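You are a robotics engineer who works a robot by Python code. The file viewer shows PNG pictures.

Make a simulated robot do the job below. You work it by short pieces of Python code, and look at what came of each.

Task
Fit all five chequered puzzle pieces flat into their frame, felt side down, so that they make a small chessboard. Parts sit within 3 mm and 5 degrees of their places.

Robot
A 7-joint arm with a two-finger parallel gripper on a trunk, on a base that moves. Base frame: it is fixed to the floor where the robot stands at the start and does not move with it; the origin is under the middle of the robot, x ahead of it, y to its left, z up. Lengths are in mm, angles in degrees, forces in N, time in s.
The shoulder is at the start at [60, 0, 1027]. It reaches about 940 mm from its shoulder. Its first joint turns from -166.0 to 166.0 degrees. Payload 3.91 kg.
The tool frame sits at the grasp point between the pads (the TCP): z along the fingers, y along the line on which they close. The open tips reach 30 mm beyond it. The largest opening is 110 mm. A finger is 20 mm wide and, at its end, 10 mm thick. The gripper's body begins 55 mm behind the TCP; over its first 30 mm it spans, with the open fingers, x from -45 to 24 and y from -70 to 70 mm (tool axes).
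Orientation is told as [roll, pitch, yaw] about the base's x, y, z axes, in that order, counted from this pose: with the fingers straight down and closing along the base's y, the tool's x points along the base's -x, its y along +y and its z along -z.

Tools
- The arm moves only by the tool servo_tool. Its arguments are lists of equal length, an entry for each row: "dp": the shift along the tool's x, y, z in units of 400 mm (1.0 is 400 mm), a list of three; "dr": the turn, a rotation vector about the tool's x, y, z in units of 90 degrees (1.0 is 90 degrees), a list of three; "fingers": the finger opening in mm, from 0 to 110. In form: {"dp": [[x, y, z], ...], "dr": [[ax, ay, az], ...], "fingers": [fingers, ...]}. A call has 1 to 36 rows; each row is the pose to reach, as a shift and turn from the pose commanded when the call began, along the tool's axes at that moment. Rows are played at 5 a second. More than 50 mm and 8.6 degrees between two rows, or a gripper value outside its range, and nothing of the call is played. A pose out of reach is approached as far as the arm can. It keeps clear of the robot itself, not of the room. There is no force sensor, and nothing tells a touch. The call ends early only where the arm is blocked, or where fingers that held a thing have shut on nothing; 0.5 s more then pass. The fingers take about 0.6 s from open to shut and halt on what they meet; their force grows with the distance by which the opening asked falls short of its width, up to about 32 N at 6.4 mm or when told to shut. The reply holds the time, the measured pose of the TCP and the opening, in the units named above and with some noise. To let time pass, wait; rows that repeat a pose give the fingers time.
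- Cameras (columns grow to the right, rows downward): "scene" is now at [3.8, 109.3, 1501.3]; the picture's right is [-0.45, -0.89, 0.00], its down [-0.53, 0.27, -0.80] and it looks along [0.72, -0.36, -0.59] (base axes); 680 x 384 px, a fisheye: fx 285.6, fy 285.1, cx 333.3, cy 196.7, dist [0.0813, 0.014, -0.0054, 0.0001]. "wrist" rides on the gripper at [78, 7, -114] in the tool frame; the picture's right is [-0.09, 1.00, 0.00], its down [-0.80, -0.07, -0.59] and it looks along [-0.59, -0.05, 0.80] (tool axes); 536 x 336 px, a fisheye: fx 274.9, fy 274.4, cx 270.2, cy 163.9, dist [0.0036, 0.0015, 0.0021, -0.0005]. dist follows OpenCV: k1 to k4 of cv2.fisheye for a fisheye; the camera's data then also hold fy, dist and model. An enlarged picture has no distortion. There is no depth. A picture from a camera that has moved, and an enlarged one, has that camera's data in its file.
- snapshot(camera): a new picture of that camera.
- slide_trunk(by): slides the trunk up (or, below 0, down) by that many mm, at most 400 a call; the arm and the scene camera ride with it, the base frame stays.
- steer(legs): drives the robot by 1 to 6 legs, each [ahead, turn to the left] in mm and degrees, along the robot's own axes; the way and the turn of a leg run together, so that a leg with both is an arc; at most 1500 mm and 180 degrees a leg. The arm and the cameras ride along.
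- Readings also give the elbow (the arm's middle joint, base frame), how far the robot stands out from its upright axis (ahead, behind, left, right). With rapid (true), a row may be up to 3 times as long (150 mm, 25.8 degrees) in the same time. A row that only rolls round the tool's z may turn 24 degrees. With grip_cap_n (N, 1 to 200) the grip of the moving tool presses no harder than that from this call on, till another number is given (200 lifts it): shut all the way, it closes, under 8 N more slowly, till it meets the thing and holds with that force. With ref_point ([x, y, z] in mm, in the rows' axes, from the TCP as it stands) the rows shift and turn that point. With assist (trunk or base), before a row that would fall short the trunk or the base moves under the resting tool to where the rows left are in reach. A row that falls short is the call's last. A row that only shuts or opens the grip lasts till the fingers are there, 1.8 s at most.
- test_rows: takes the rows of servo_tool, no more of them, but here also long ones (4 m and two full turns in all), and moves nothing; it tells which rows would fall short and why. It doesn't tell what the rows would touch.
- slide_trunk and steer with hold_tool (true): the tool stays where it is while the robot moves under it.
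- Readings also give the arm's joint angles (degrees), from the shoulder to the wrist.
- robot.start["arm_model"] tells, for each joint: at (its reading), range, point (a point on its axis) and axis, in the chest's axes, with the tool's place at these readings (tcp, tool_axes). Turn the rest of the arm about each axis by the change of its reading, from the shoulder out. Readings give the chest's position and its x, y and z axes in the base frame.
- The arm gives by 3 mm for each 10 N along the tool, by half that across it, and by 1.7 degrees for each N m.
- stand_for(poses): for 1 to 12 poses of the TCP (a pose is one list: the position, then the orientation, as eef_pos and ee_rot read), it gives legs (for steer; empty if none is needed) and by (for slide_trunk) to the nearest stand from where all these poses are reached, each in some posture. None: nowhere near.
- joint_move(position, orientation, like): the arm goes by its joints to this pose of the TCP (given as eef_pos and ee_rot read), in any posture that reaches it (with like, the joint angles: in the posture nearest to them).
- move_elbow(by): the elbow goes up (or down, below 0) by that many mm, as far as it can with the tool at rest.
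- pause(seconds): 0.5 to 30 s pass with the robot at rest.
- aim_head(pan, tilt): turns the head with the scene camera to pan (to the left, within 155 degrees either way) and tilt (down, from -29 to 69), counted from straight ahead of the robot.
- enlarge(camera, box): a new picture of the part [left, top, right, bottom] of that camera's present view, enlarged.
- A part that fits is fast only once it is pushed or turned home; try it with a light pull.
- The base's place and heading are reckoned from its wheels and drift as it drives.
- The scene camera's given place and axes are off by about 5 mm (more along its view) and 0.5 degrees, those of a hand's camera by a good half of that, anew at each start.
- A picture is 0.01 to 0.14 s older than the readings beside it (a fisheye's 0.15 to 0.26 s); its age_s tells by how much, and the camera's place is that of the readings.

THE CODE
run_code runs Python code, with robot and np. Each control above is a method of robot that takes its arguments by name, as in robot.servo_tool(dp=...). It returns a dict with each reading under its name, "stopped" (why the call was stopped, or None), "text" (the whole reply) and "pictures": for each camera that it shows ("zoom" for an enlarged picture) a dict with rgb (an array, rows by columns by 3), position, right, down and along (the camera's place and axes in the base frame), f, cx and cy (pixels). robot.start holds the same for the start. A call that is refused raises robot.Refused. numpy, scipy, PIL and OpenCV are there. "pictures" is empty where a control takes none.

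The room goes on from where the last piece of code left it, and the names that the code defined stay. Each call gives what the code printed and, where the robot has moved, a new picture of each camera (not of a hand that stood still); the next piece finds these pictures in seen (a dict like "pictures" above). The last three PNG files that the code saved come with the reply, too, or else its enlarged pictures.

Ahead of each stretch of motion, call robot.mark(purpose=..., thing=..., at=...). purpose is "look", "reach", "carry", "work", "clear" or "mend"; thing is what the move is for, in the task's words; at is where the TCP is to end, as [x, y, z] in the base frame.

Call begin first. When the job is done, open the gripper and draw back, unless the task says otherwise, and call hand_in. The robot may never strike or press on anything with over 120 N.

Request:
begin()

```text
The code runs in /workdir/runs/start0.
t: 0.0
eef_pos: [230.6, -257.6, 1086.7]
ee_rot: [0.0, 0.1, -0.1]
grip_width: 110.2
joint angles: [24.0, -10.6, -28.5, 124.7, -5.6, 64.8, -49.7]
elbow: [18.5, -1.2, 1404.9]
trunk travel left (down, up): [-472.0, 138.0]
robot x, y, heading: [1.5, 0.1, -0.0]
stands out: [286.0, 250.0, 258.0, 327.0]
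chest position: [-0.1, 0.3, 1027.0]
chest axes: [[1.0, 0.0, 0.0], [0.0, 1.0, 0.0], [0.0, 0.0, 1.0]]
head pan, tilt: [-26.9, 36.5]
at 0 s; pictures: scene, wrist
```

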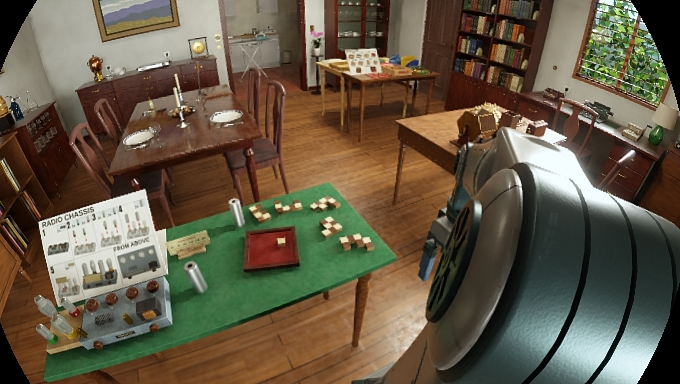

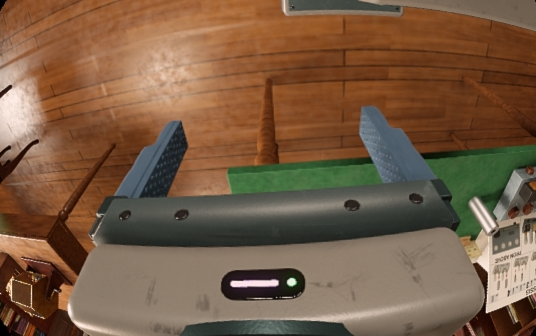

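```python
print(robot.start.keys())
print(robot.start['arm_model'])
for k,v in robot.start['pictures'].items():
    print(k,{a:b for a,b in v.items() if a!='rgb'})
r=robot.enlarge(camera='scene',box=[225,180,395,290])
print(r['text'])
z0=r['pictures']['zoom']
print({a:b for a,b in z0.items() if a!='rgb'}, z0['rgb'].shape)
```

```text
dict_keys(['stopped', 'text', 't', 'eef_pos', 'ee_rot', 'grip_width', 'joint angles', 'elbow', 'trunk travel left (down, up)', 'robot x, y, heading', 'stands out', 'chest position', 'chest axes', 'head pan, tilt', 'pictures', 'arm_model'])
{'at': [24.02, -10.63, -28.52, 124.68, -5.59, 64.79, -49.73], 'range': [[-164.0, 164.0], [-84.0, 118.0], [-147.0, 147.0], [2.0, 147.0], [-164.0, 164.0], [-115.0, 115.0], [-172.0, 172.0]], 'point': [[60.0, 0.0, -159.9], [60.0, 0.0, 0.1], [40.8, 8.5, 112.1], [18.4, -1.3, 379.7], [91.5, -93.2, 366.0], [230.7, -257.5, 264.6], [230.6, -257.5, 194.6]], 'axis': [[0.0, 0.0, -1.0], [0.407, 0.9134, 0.0], [-0.1685, 0.0751, 0.9828], [0.7863, 0.6116, 0.0881], [0.5847, -0.6904, -0.4259], [0.7631, 0.6463, -0.0001], [-0.0001, -0.0001, -1.0]], 'slides': [False, False, False, False, False, False, False], 'tcp': [230.6, -257.5, 59.6], 'tool_axes': [[-1.0, 0.0001, 0.0001], [0.0001, 1.0, -0.0001], [-0.0001, -0.0001, -1.0]]}
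scene {'position': array([   3.8,  109.3, 1501.3]), 'right': array([-0.4524, -0.8918,  0.    ]), 'down': array([-0.5301,  0.2689, -0.8042]), 'along': array([ 0.7172, -0.3638, -0.5943]), 'f': 285.6, 'cx': 333.3, 'cy': 196.7, 'fy': 285.1, 'dist': array([ 0.0813,  0.014 , -0.0054,  0.0001]), 'model': 'fisheye', 'age_s': 0.243}
wrist {'position': array([ 152.6, -250.1, 1200.1]), 'right': array([ 0.0889,  0.996 , -0.0019]), 'down': array([ 0.8011, -0.0704,  0.5945]), 'along': array([ 0.592 , -0.0543, -0.8041]), 'f': 274.9, 'cx': 270.2, 'cy': 163.9, 'fy': 274.4, 'dist': array([ 0.0036,  0.0015,  0.0021, -0.0005]), 'model': 'fisheye', 'age_s': 0.156}
3.78 times; it has an f, cx and cy of its own
{'position': array([   3.8,  109.3, 1501.3]), 'right': array([-0.4524, -0.8918,  0.    ]), 'down': array([-0.5301,  0.2689, -0.8042]), 'along': array([ 0.7172, -0.3638, -0.5943]), 'f': 1080.2, 'cx': 437.1, 'cy': 183.9, 'age_s': 0.243} (680, 680, 3)
at 0 s; pictures: 002_zoom.png
```

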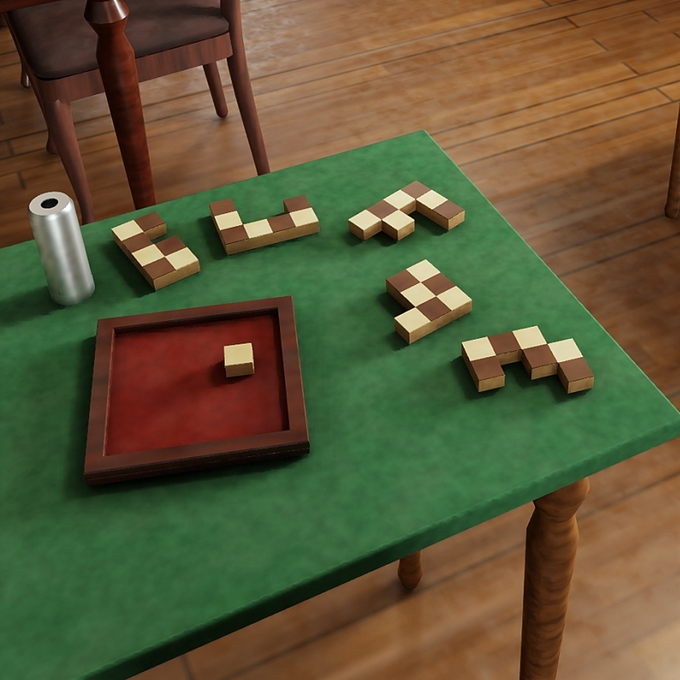

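```python
from PIL import Image
import cv2
Z={}
for n,b in dict(a=[243,180,308,245],b=[300,185,380,265],c=[235,213,305,283],d=[160,215,220,275]).items():
    r=robot.enlarge(camera='scene',box=b); Z[n]=r['pictures']['zoom']; print(r['text'])
for n in 'abc': Image.fromarray(Z[n]['rgb']).resize((1360,1360),Image.BICUBIC).save(f'z{n}.png')
```

```text
8.88 times; it has an f, cx and cy of its own
8.31 times; it has an f, cx and cy of its own
8.88 times; it has an f, cx and cy of its own
8.84 times; it has an f, cx and cy of its own
at 0 s; pictures: za.png, zb.png, zc.png
```

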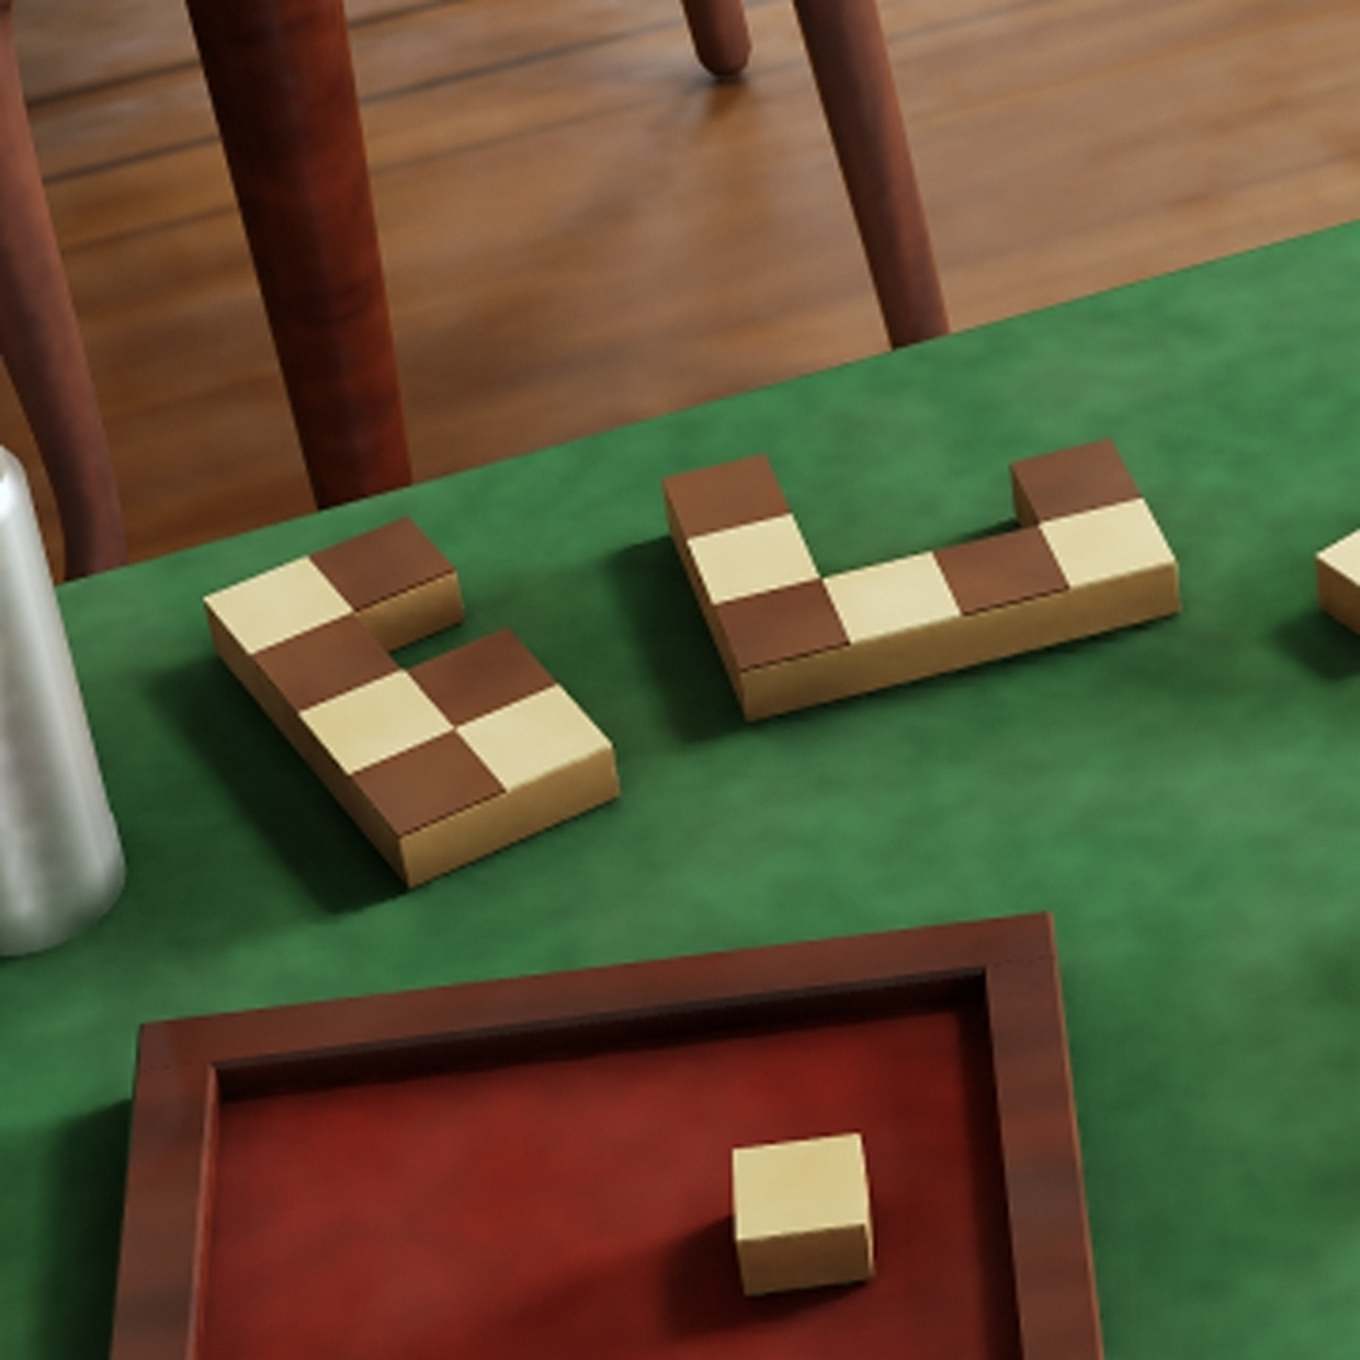

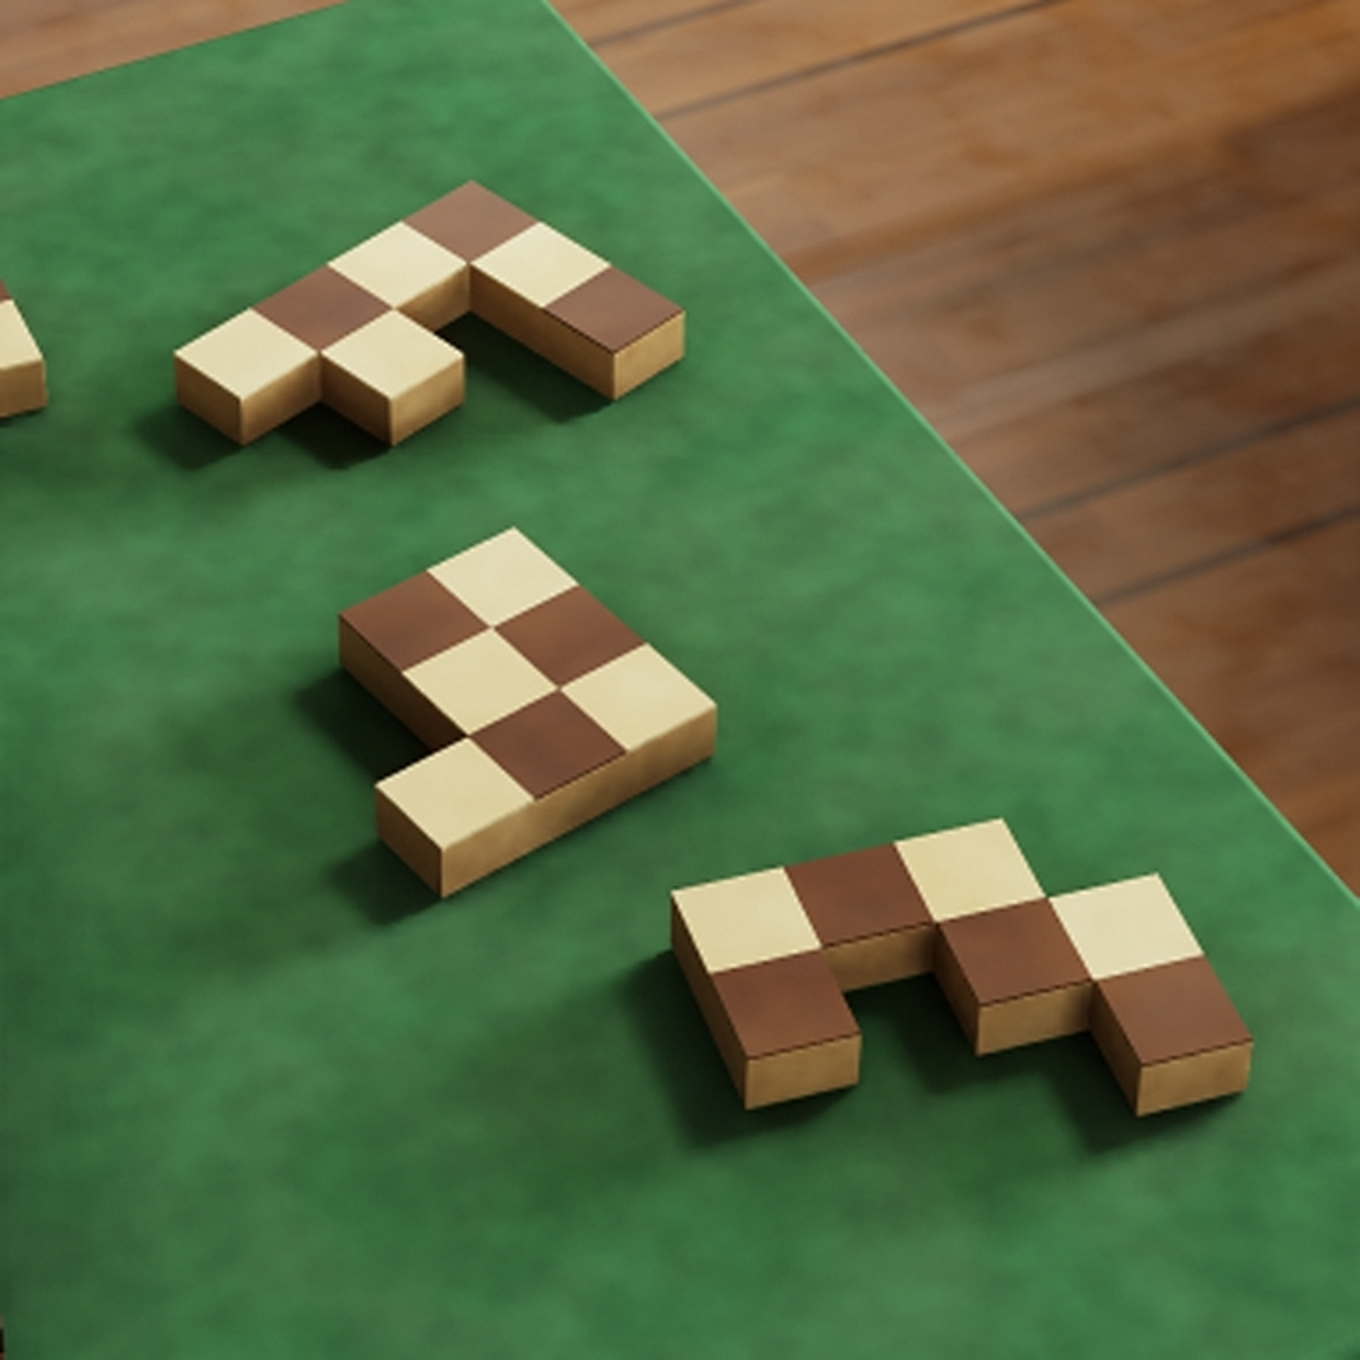

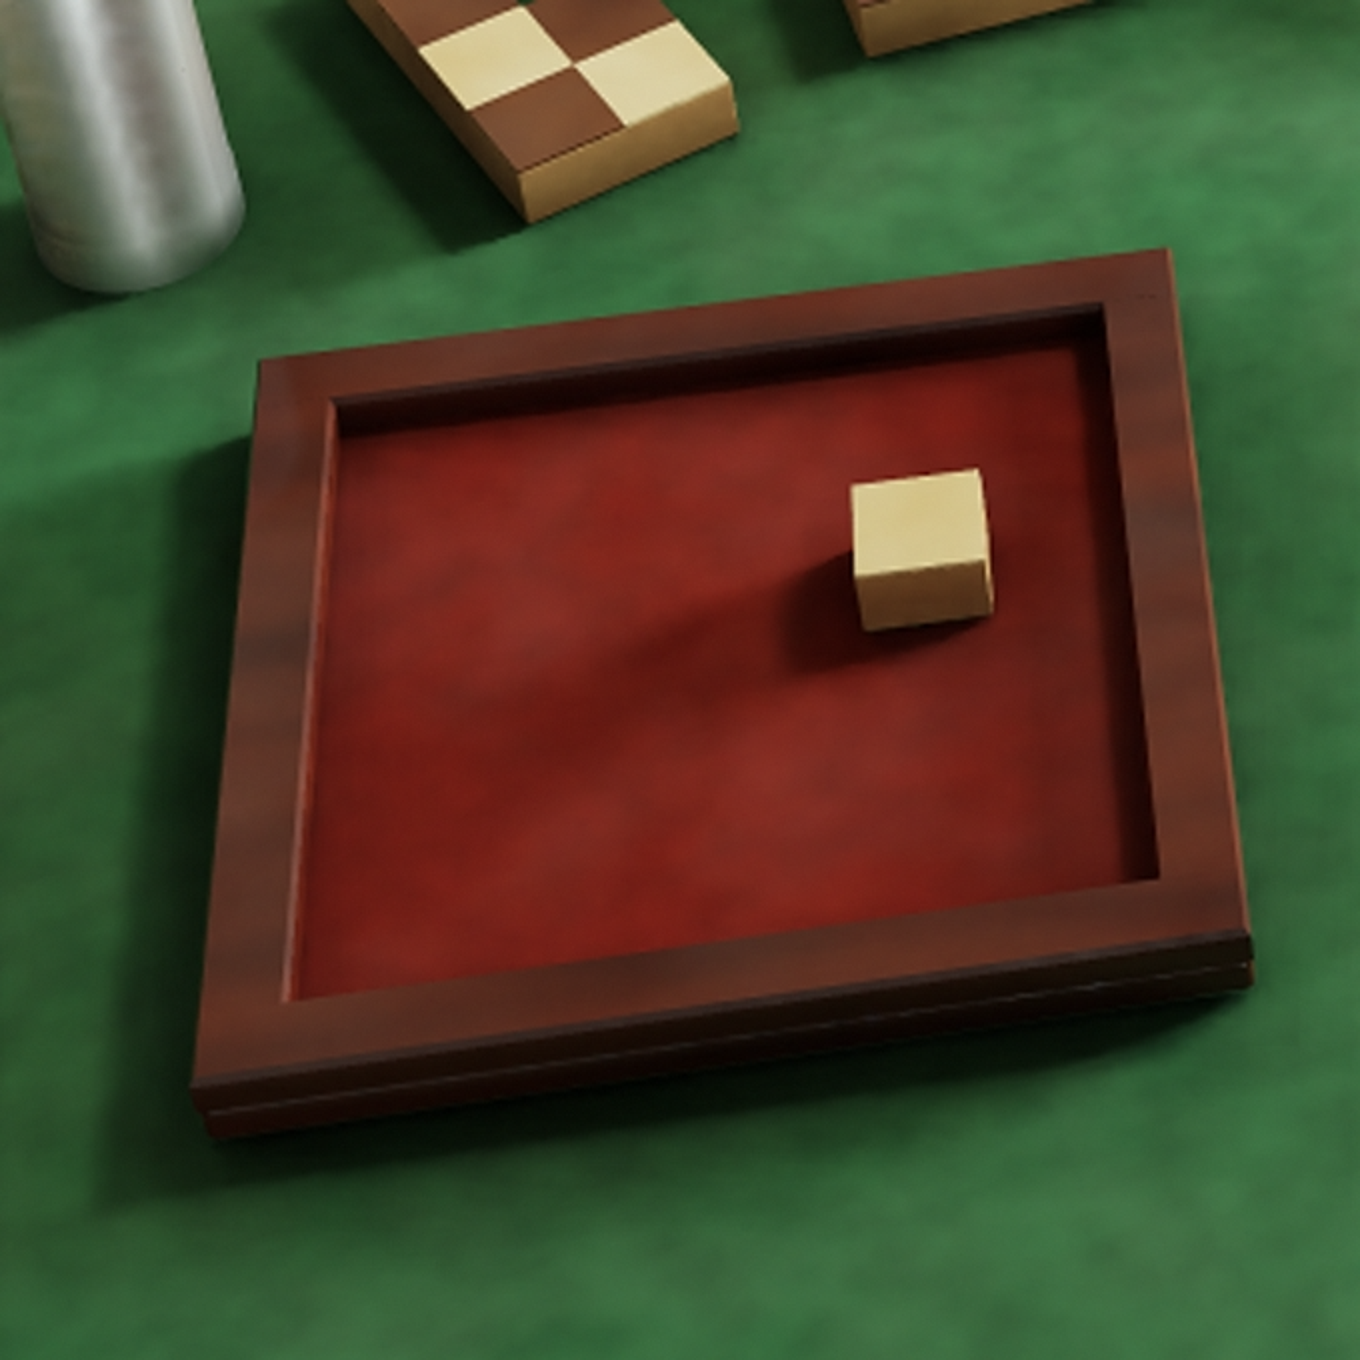

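```python
r=robot.enlarge(camera='scene',box=[350,225,415,290]); Z['e']=r['pictures']['zoom']
r=robot.enlarge(camera='wrist',box=[200,125,290,215]); Z['f']=r['pictures']['zoom']
for n in 'def': Image.fromarray(Z[n]['rgb']).save(f'z{n}.png'); print({a:b for a,b in Z[n].items() if a!='rgb'},Z[n]['rgb'].shape)
```

```text
{'position': array([   3.8,  109.3, 1501.3]), 'right': array([-0.4524, -0.8918,  0.    ]), 'down': array([-0.5301,  0.2689, -0.8042]), 'along': array([ 0.7172, -0.3638, -0.5943]), 'f': 2524.1, 'cx': 1722.9, 'cy': -134.9, 'age_s': 0.243} (680, 680, 3)
{'position': array([   3.8,  109.3, 1501.3]), 'right': array([-0.4524, -0.8918,  0.    ]), 'down': array([-0.5301,  0.2689, -0.8042]), 'along': array([ 0.7172, -0.3638, -0.5943]), 'f': 2536.7, 'cx': -115.2, 'cy': -222.3, 'age_s': 0.243} (680, 680, 3)
{'position': array([ 152.6, -250.1, 1200.1]), 'right': array([ 0.0889,  0.996 , -0.0019]), 'down': array([ 0.8011, -0.0704,  0.5945]), 'along': array([ 0.592 , -0.0543, -0.8041]), 'f': 1585.1, 'cx': 419.5, 'cy': 230.9, 'age_s': 0.156} (536, 536, 3)
at 0 s; pictures: zd.png, ze.png, zf.png
```

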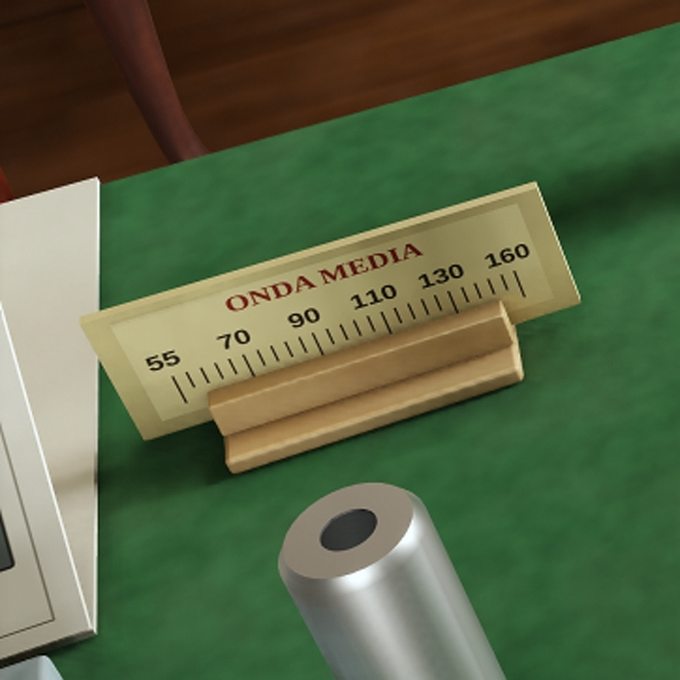

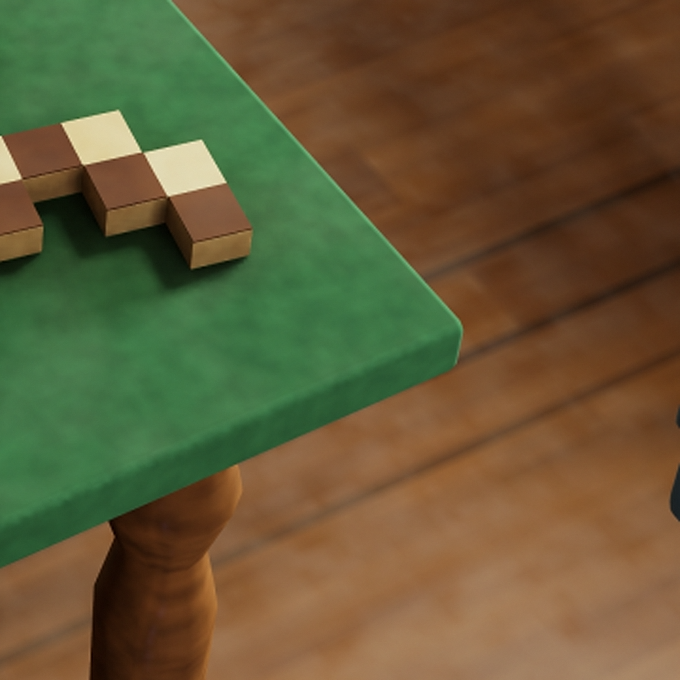

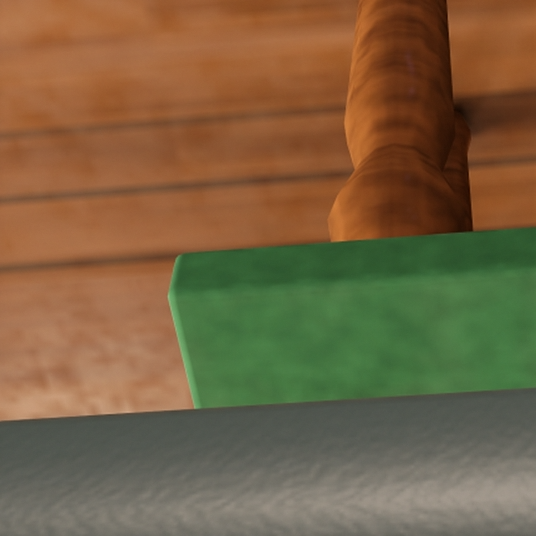

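```python
from scipy.spatial.transform import Rotation as Rot
from scipy.optimize import least_squares
np.set_printoptions(precision=2,suppress=True,linewidth=160)
def camR(p): return np.array([p['right'],p['down'],p['along']]).T
def ray(p,uv):
    uv=np.atleast_2d(np.array(uv,float))
    if p.get('model')=='fisheye':
        K=np.array([[p['f'],0,p['cx']],[0,p['fy'],p['cy']],[0,0,1]])
        n=cv2.fisheye.undistortPoints(uv.reshape(-1,1,2),K,np.array(p['dist'],float)).reshape(-1,2)
    else: n=(uv-[p['cx'],p['cy']])/p['f']
    d=np.c_[n,np.ones(len(n))]@camR(p).T
    return d/np.linalg.norm(d,axis=1)[:,None]
def proj(p,X):
    c=(np.atleast_2d(X)-p['position'])@np.linalg.inv(camR(p)).T
    if p.get('model')=='fisheye':
        r=np.hypot(c[:,0],c[:,1]); th=np.arctan2(r,c[:,2]); k=p['dist']
        td=th*(1+k[0]*th**2+k[1]*th**4+k[2]*th**6+k[3]*th**8)
        return np.c_[p['f']*td*c[:,0]/(r+1e-12)+p['cx'],p['fy']*td*c[:,1]/(r+1e-12)+p['cy']]
    return c[:,:2]/c[:,2:]*p['f']+[p['cx'],p['cy']]
def onz(p,uv,z):
    d=ray(p,uv); return p['position']+d*((z-p['position'][2])/d[:,2])[:,None]
def tri(obs):
    A=np.zeros((3,3));b=np.zeros(3)
    for p,uv in obs:
        d=ray(p,uv)[0];M=np.eye(3)-np.outer(d,d);A+=M;b+=M@p['position']
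    X=np.linalg.solve(A,b)
    return X,[np.linalg.norm(np.cross(X-p['position'],ray(p,uv)[0])) for p,uv in obs]
print(tri([(Z['e'],(462,326)),(Z['f'],(168,296))]))
print(tri([(Z['e'],(457,364)),(Z['f'],(176,255))]))
def top(p,z,x0,x1,y0,y1,s):
    xs=x1-np.arange(int((x1-x0)*s))/s; ys=y1-np.arange(int((y1-y0)*s))/s
    X,Y=np.meshgrid(xs,ys,indexing='ij')
    uv=proj(p,np.c_[X.ravel(),Y.ravel(),np.full(X.size,z)]).astype(np.float32)
    return cv2.remap(p['rgb'],uv[:,0].reshape(X.shape),uv[:,1].reshape(X.shape),cv2.INTER_CUBIC)
zt=tri([(Z['e'],(462,326)),(Z['f'],(168,296))])[0][2]
print(onz(z0,[(239,353),(150,250),(265,225),(405,205),(428,295),(525,350)],zt+20))
print(onz(z0,[(424,130),(679,415),(100,665),(0,250),(72,292)],zt))
Image.fromarray(top(z0,zt+20,400,1000,-400,300,2)).save('top.png')
```

```text
(array([ 467.25, -360.99,  794.02]), [np.float64(2.928088447760282), np.float64(2.9280884477600697)])
(array([ 465.66, -360.69,  774.54]), [np.float64(2.582285947664762), np.float64(2.5822859476646656)])
[[ 688.21  -41.63  814.02]
 [ 863.56   -8.52  814.02]
 [ 849.69 -123.3   814.02]
 [ 815.33 -264.81  814.02]
 [ 680.4  -224.32  814.02]
 [ 577.09 -268.84  814.02]]
[[ 959.92 -358.34  794.02]
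 [ 467.55 -357.68  794.02]
 [ 465.89  134.75  794.02]
 [ 957.63  124.16  794.02]
 [ 860.22   72.12  794.02]]
at 0 s; pictures: top.png
```

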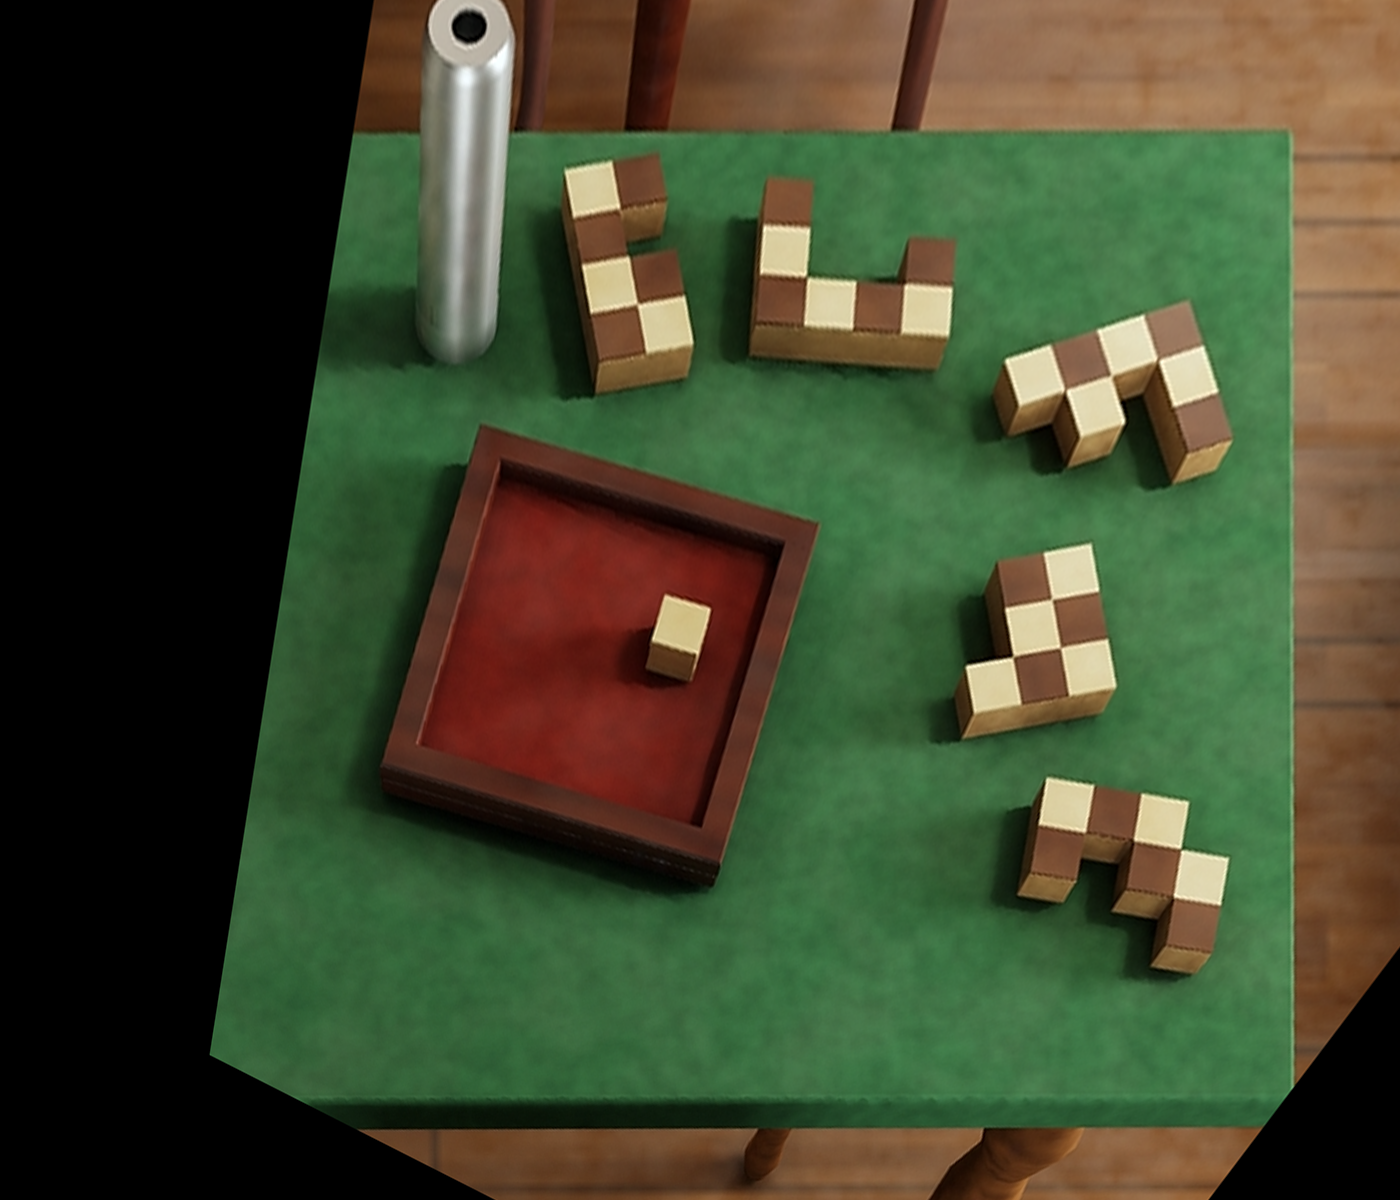

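```python
SH=dict(A=["LD","D.","LD","DL"],B=["D...","L..D","DLDL"],C=["LDLD",".L.L","...D"],D=[".DL",".LD","LDL"],E=["LDL.","D.DL","...D"])
cells={k:[(r,c,ch) for r,row in enumerate(v) for c,ch in enumerate(row) if ch!='.'] for k,v in SH.items()}
def rotk(r,c,k):
    for _ in range(k%4): r,c=-c,r   # ccw seen from above
    return r,c
def solve(fix,colour=True):
    pl={}
    for n,cs in cells.items():
        pl[n]=[]
        for k in range(4):
            q=[rotk(r,c,k)+(ch,) for r,c,ch in cs]
            for dr in range(-6,12):
                for dc in range(-6,12):
                    w=[(r+dr,c+dc,ch) for r,c,ch in q]
                    if all(0<=r<6 and 0<=c<6 and (r,c)!=fix and (not colour or ((r+c-sum(fix))%2==0)==(ch=='L')) for r,c,ch in w):
                        pl[n].append((k,dr,dc,frozenset((r,c) for r,c,_ in w)))
    out=[]
    def rec(i,used,cur):
        if i==5: out.append(dict(cur));return
        n='ABCDE'[i]
        for p in pl[n]:
            if not used&p[3]: rec(i+1,used|p[3],cur+[(n,p)])
    rec(0,frozenset(),[])
    return out
for col in (True,False):
  for s in solve((2,4),col):
    g=[['#']*6 for _ in range(6)]
    for n,p in s.items():
        for r,c in p[3]: g[r][c]=n
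    print(col,{n:p[:3] for n,p in s.items()});print('\n'.join(' '.join(x) for x in g))
SOL=solve((2,4))[0]
```

```text
True {'A': (2, 3, 5), 'B': (2, 2, 3), 'C': (3, 2, 2), 'D': (3, 3, 5), 'E': (1, 4, 0)}
B B B B A A
B E E B A A
E E C B # A
E C C D A A
E E C D D D
C C C D D D
False {'A': (2, 3, 5), 'B': (2, 2, 3), 'C': (3, 2, 2), 'D': (3, 3, 5), 'E': (1, 4, 0)}
B B B B A A
B E E B A A
E E C B # A
E C C D A A
E E C D D D
C C C D D D
at 0 s; pictures: none, as the robot has not moved
```

```python
from scipy.ndimage import map_coordinates, gaussian_filter1d
def Rz(a): return Rot.from_euler('z',a,degrees=True).as_matrix()
OCC={n:{(r,c):ch for r,c,ch in cs} for n,cs in cells.items()}
OCC['X']={(0,0):'L'}
def piece_edges(n,p,g,h):
    # local: top at z=0, cell (r,c) centre (-r p,-c p). returns list (mid, dir, halflen, kind, normal)
    E=[];oc=OCC[n]
    for (r,c),ch in oc.items():
        ctr=np.array([-r*p,-c*p,0.])
        for dr,dc in((1,0),(0,1),(-1,0),(0,-1)):
            nn=np.array([-dr,-dc,0.]);t=np.array([dc,-dr,0.])
            if (r+dr,c+dc) in oc:
                if dr+dc>0:
                    for s in(-.22,.22): E.append((ctr+nn*p/2+t*s*p,t,3.,'in',nn))
            else:
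                for s in(-.22,.22):
                    m=ctr+nn*(p/2-g)+t*s*p
                    E.append((m,t,3.,'top'+ch,nn));E.append((m-[0,0,h],t,3.,'bot',nn))
    return E
def piece_boxes(n,p,g,h):
    return [(np.array([-r*p-p/2+g,-c*p-p/2+g,-h]),np.array([-r*p+p/2-g,-c*p+p/2-g,0])) for r,c in OCC[n]]
def frame_edges(wi,wo,hw,hf):
    # local: floor at z=0
    E=[]
    for dr,dc in((1,0),(0,1),(-1,0),(0,-1)):
        nn=np.array([-dr,-dc,0.]);t=np.array([dc,-dr,0.])
        for s in np.linspace(-62,62,9):
            E.append((nn*wi+t*s+[0,0,hw],t,5.,'fi',-nn))
            E.append((nn*wi+t*s,t,5.,'fbot',-nn))
            E.append((nn*wo+t*s+[0,0,hw],t,5.,'fo',nn))
    return E
def hidden(C,P,boxes,mg=0.):
    hid=np.zeros(len(P),bool)
    for R,T,lo,hi in boxes:
        c=(C-T)@R;q=(P-T)@R;d=c-q;L=np.linalg.norm(d,axis=1);d=d/L[:,None]+1e-12
        t0=(lo-mg-q)/d;t1=(hi+mg-q)/d
        a=np.minimum(t0,t1).max(1);b=np.maximum(t0,t1).min(1)
        hid|=(a<b)&(b>0)&(a>(2.5+3*mg))&(a<L)
    return hid
def find_edge(p,img,m,t,hl,rng):
    pts=proj(p,m+np.linspace(-hl,hl,15)[:,None]*t);d=pts[-1]-pts[0];d/=np.linalg.norm(d);nn=np.array([-d[1],d[0]])
    s=np.arange(-rng-3,rng+3.01,.25)
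    q=pts[:,None,:]+s[None,:,None]*nn
    H,W=img.shape[:2]
    if q[...,0].min()<1 or q[...,1].min()<1 or q[...,0].max()>W-2 or q[...,1].max()>H-2: return None
    pr=np.stack([map_coordinates(img[...,k],[q[...,1],q[...,0]],order=1).mean(0) for k in range(3)],1)
    gr=np.linalg.norm(gaussian_filter1d(pr,3,axis=0,order=1),axis=1)*4
    i=12+np.argmax(gr[12:-12])
    if i in(12,len(s)-13): return None
    off=.5*(gr[i-1]-gr[i+1])/(gr[i-1]-2*gr[i]+gr[i+1])
    return pts[7]+nn*(s[i]+off*.25),nn,gr[i]
def px2w(u,v): return np.array([1000-v/2,300-u/2])
init={}
for n,(a,b,rc) in dict(A=((592,189),(665,324),(3,1)),B=((788,202),(927,310),(2,3)),C=((1034,376),(1202,422),(2,3)),D=((1023,580),(992,685),(2,0)),E=((1066,805),(1195,928),(2,3))).items():
    r0=(0,1) if n=='D' else (0,0)
    A_,B_=px2w(*a),px2w(*b);v=B_-A_;l=-np.array(rc)+r0
    yaw=np.degrees(np.arctan2(v[1],v[0])-np.arctan2(l[1],l[0]));yaw=(yaw+180)%360-180
    pp=np.linalg.norm(v)/np.linalg.norm(l)
    o=A_+Rz(yaw)[:2,:2]@np.array(r0)*pp
    init[n]=[o[0],o[1],yaw];print(n,init[n],pp)
M=dict(p=24.4,g=.3,h=16.,ztop=814.,wi=74.,wo=88.,hw=10.,zf=804.,hx=16.,gx=.3)
for n in init: M[n+'x'],M[n+'y'],M[n+'a']=init[n]
M['Fx'],M['Fy']=px2w(600.3,642.8);M['Fa']=-16.
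def world(M):
    E=[];B=[]
    for n in 'ABCDE':
        R=Rz(M[n+'a']);T=np.array([M[n+'x'],M[n+'y'],M['ztop']])
        E+=[(R@m+T,R@t,hl,k,R@nn,n) for m,t,hl,k,nn in piece_edges(n,M['p'],M['g'],M['h'])]
        B+=[(R,T,lo,hi) for lo,hi in piece_boxes(n,M['p'],M['g'],M['h'])]
    R=Rz(M['Fa']);T=np.array([M['Fx'],M['Fy'],M['zf']])
    E+=[(R@m+T,R@t,hl,k,R@nn,'F') for m,t,hl,k,nn in frame_edges(M['wi'],M['wo'],M['hw'],0)]
    T2=T+R@np.array([.5*M['p'],-1.5*M['p'],M['hx']])
    E+=[(R@m+T2,R@t,hl,k,R@nn,'X') for m,t,hl,k,nn in piece_edges('X',M['p'],M['gx'],M['hx'])]
    B+=[(R,T2,lo,hi) for lo,hi in piece_boxes('X',M['p'],M['gx'],M['hx'])]
    return E,B
def fit0(M,pics,free,rngs):
    for rng in rngs:
        E,B=world(M);P=np.array([e[0] for e in E]);obs=[]
        for p in pics:
            img=p['rgb'].astype(float);hid=hidden(p['position'],P,B,.5);o=[]
            for i,e in enumerate(E):
                if hid[i] or ('bot' in e[3] and e[4]@(p['position']-e[0])/np.linalg.norm(p['position']-e[0])<.2): continue
                f=find_edge(p,img,e[0],e[1],e[2],rng)
                if f and f[2]>2.5:o.append((i,f[0],f[1]))
            obs.append((np.array([a[0] for a in o]),np.array([a[1] for a in o]),np.array([a[2] for a in o])))
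        def res(x):
            m=dict(M);m.update(zip(free,x));P=np.array([e[0] for e in world(m)[0]])
            return np.concatenate([((proj(p,P[i])-u)*nn).sum(1) for p,(i,u,nn) in zip(pics,obs)])
        s=least_squares(res,[M[k] for k in free],loss='soft_l1',f_scale=.5);M.update(zip(free,s.x))
        print(rng,len(s.fun),np.median(abs(s.fun)))
    return obs,s
obs,s=fit0(M,[Z['a'],Z['b'],Z['c']],[k for k in M if k!='ztop'],[7,4,3])
print({k:round(v,2) for k,v in M.items()})
def overlay(p,E,idx,name,sc=2):
    im=cv2.resize(p['rgb'],None,fx=sc,fy=sc,interpolation=cv2.INTER_CUBIC)
    for i in idx:
        e=E[i];q=(proj(p,[e[0]-e[1]*e[2],e[0]+e[1]*e[2]])+.5)*sc-.5
        cv2.line(im,tuple((q[0]*16).astype(int).tolist()),tuple((q[1]*16).astype(int).tolist()),(0,255,255),1,cv2.LINE_AA,4)
    Image.fromarray(im).save(name)
overlay(Z['c'],world(M)[0],obs[2][0],'o1.png');overlay(Z['b'],world(M)[0],obs[1][0],'o2.png')
```

```text
A [np.float64(905.5), np.float64(4.0), np.float64(9.96694678421693)] 24.266231681083077
B [np.float64(899.0), np.float64(-94.0), np.float64(-4.156368155625785)] 24.410354045269084
C [np.float64(812.0), np.float64(-217.0), np.float64(18.37724916517351)] 24.15494852947401
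D [np.float64(705.7), np.float64(-187.4), np.float64(10.116443050038185)] 24.480604567698077
E [np.float64(597.5), np.float64(-233.0), np.float64(-9.94600494241729)] 24.717636182724643
7 456 0.2435747033814181
4 461 0.22177193400223574
3 457 0.23633809945290002
{'p': np.float64(24.37), 'g': np.float64(0.3), 'h': np.float64(14.18), 'ztop': 814.0, 'wi': np.float64(74.26), 'wo': np.float64(88.25), 'hw': np.float64(11.04), 'zf': np.float64(804.64), 'hx': np.float64(18.82), 'gx': np.float64(0.2), 'Ax': np.float64(905.52), 'Ay': np.float64(4.07), 'Aa': np.float64(10.29), 'Bx': np.float64(898.76), 'By': np.float64(-94.13), 'Ba': np.float64(-4.15), 'Cx': np.float64(812.73), 'Cy': np.float64(-217.0), 'Ca': np.float64(17.9), 'Dx': np.float64(706.03), 'Dy': np.float64(-187.78), 'Da': np.float64(10.18), 'Ex': np.float64(598.15), 'Ey': np.float64(-232.65), 'Ea': np.float64(-9.75), 'Fx': np.float64(677.07), 'Fy': np.float64(-0.16), 'Fa': np.float64(-16.29)}
at 0 s; pictures: o1.png, o2.png
```

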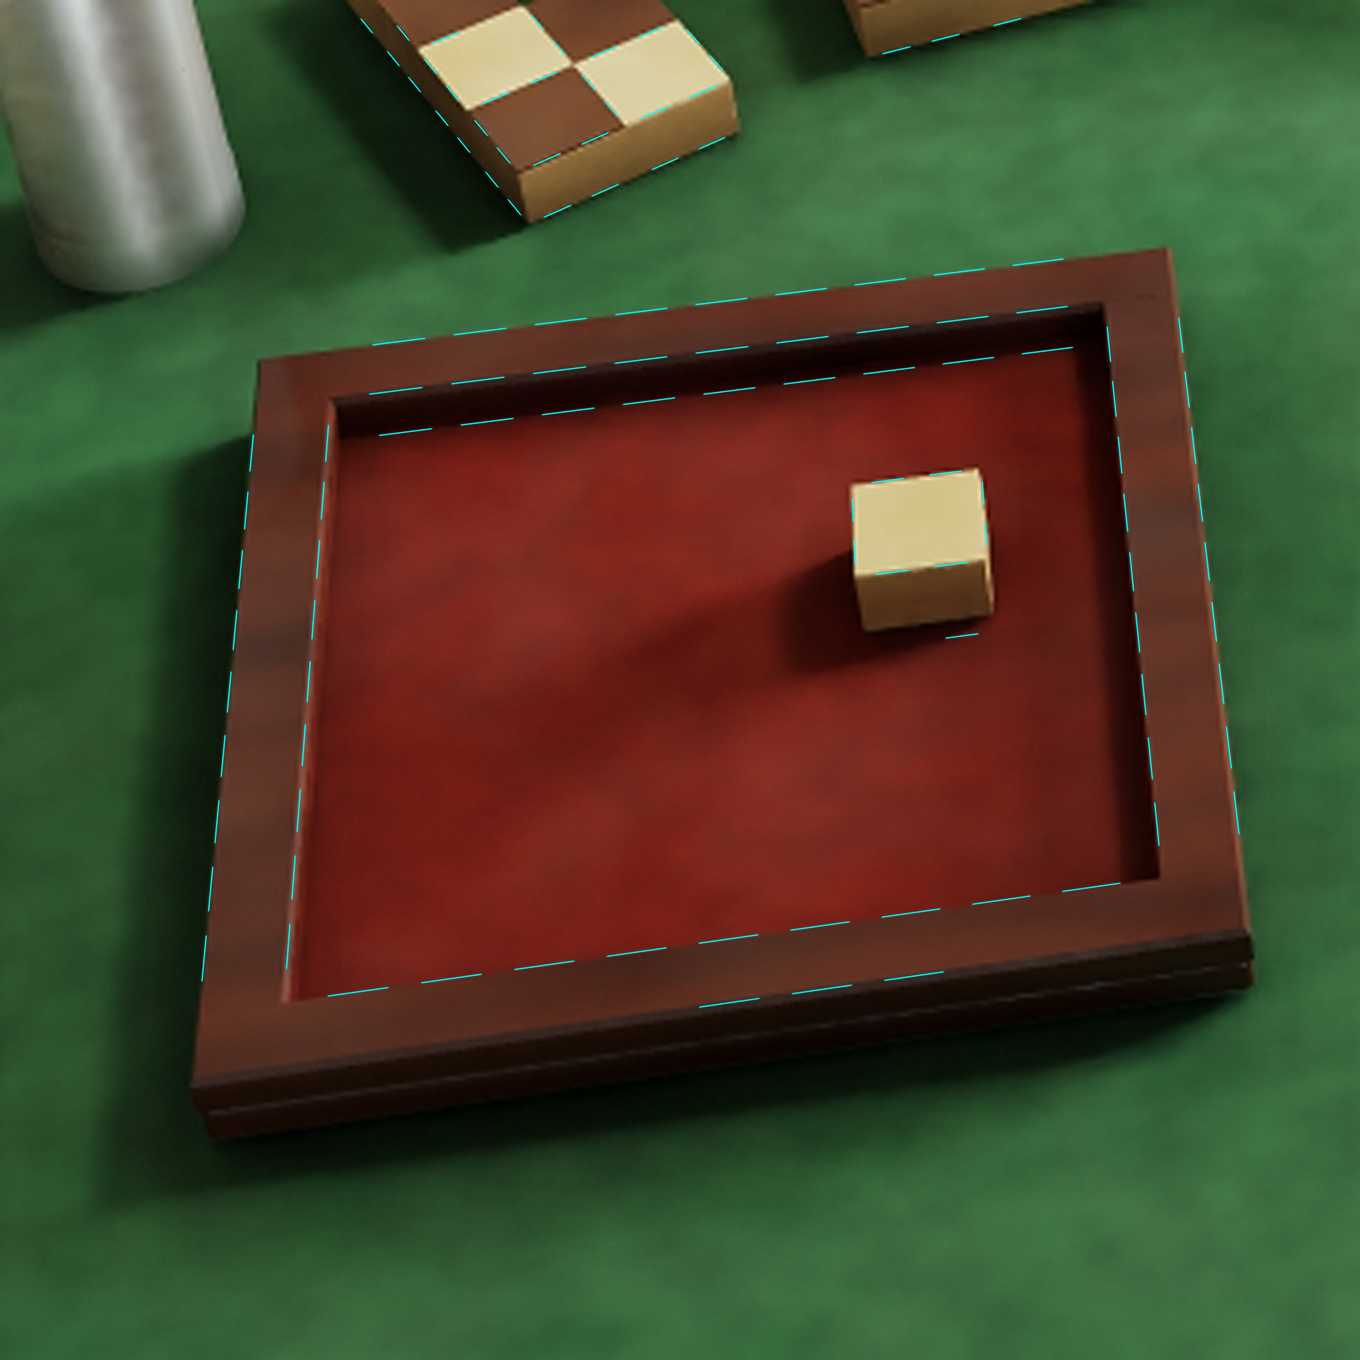

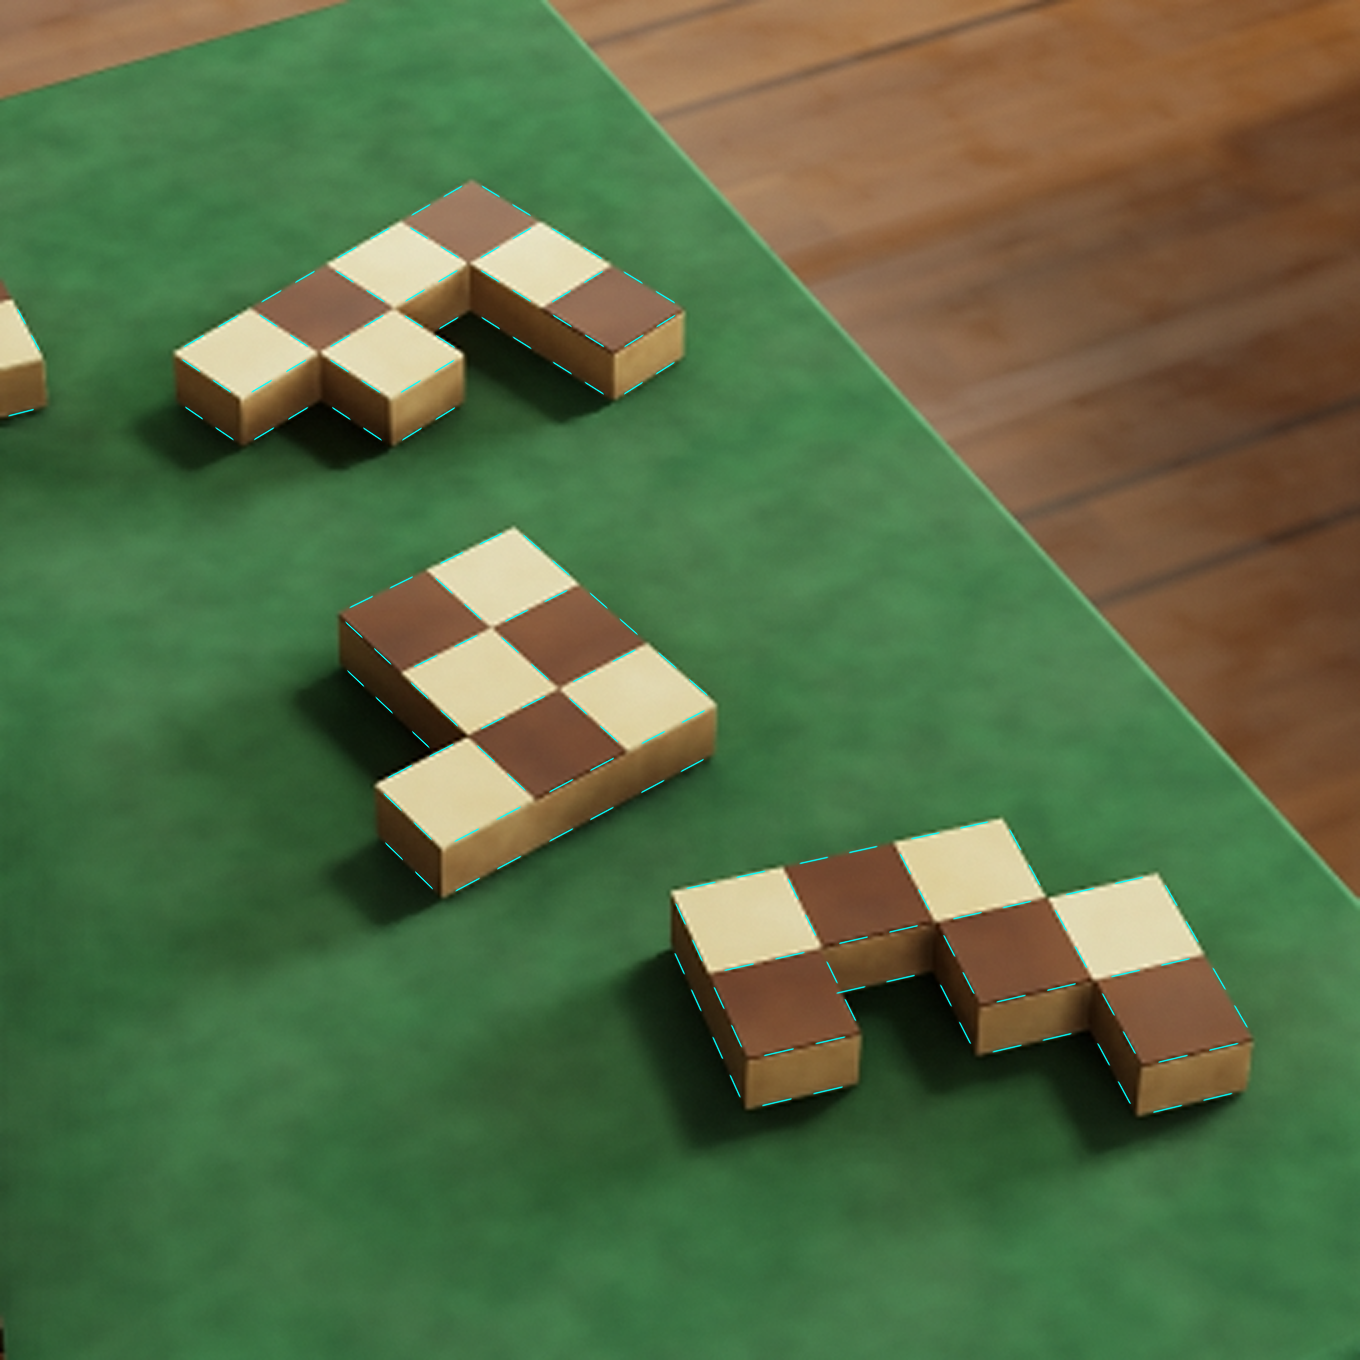

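```python
# grasp point in board coordinates (row, col), tool yaw relative to the frame at placing, width in cells
GR=dict(B=((0,1.5),90,1),E=((2,.5),0,2),C=((5,1),0,3),A=((1.5,4.5),-90,4),D=((4.5,4),-90,2))
def wrap(a): return (a+180)%360-180
def grasp_local(n,p):
    k,dr,dc,_=SOL[n];(r,c),ya,w=GR[n]
    r0,c0=rotk(r-dr,c-dc,-k)
    return np.array([-r0*p,-c0*p,0]),ya-90*k
poses=[]
for n in GR:
    l,ya=grasp_local(n,M['p']);P=Rz(M[n+'a'])@l+[M[n+'x'],M[n+'y'],840]
    (r,c),yb,w=GR[n];Q=Rz(M['Fa'])@np.array([(2.5-r)*M['p'],(2.5-c)*M['p'],0])+[M['Fx'],M['Fy'],848]
    print(n,P,wrap(ya+M[n+'a']),Q,yb+M['Fa'])
    poses+=[list(P)+[0,0,wrap(ya+M[n+'a'])],list(Q)+[0,0,yb+M['Fa']]]
print(robot.stand_for(poses=[[float(a) for a in p] for p in poses]))
for n,b in dict(g=[125,105,215,195],h=[340,95,430,185]).items():
    Z[n]=robot.enlarge(camera='wrist',box=b)['pictures']['zoom']
Z['i']=robot.enlarge(camera='scene',box=[380,130,540,290])['pictures']['zoom']
```

```text
B [ 847.51 -127.05  840.  ] -94.1523911695249 [742.38   6.14 848.  ] 73.7099542654613
E [ 577.89 -278.61  840.  ] -99.7542228753062 [702.43  43.2  848.  ] -16.290045734538694
C [ 812.01 -294.06  840.  ] 107.89933060961403 [628.85  52.01 848.  ] -16.290045734538694
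A [871.74 -14.45 840.  ] 100.29173534031156 [686.79 -53.77 848.  ] -106.2900457345387
D [ 688.51 -228.06  840.  ] 10.176273304178665 [620.04 -21.57 848.  ] -106.2900457345387
{'stopped': None, 'text': 'legs: [[0.0, -18.4], [237.2, 0.0], [0.0, 18.4]]\nby: 0.0', 'legs': [[0.0, -18.4], [237.2, 0.0], [0.0, 18.4]], 'by': 0.0, 'pictures': {}}
at 0 s; pictures: scene, wrist, 010_zoom.png, 011_zoom.png, 012_zoom.png
```

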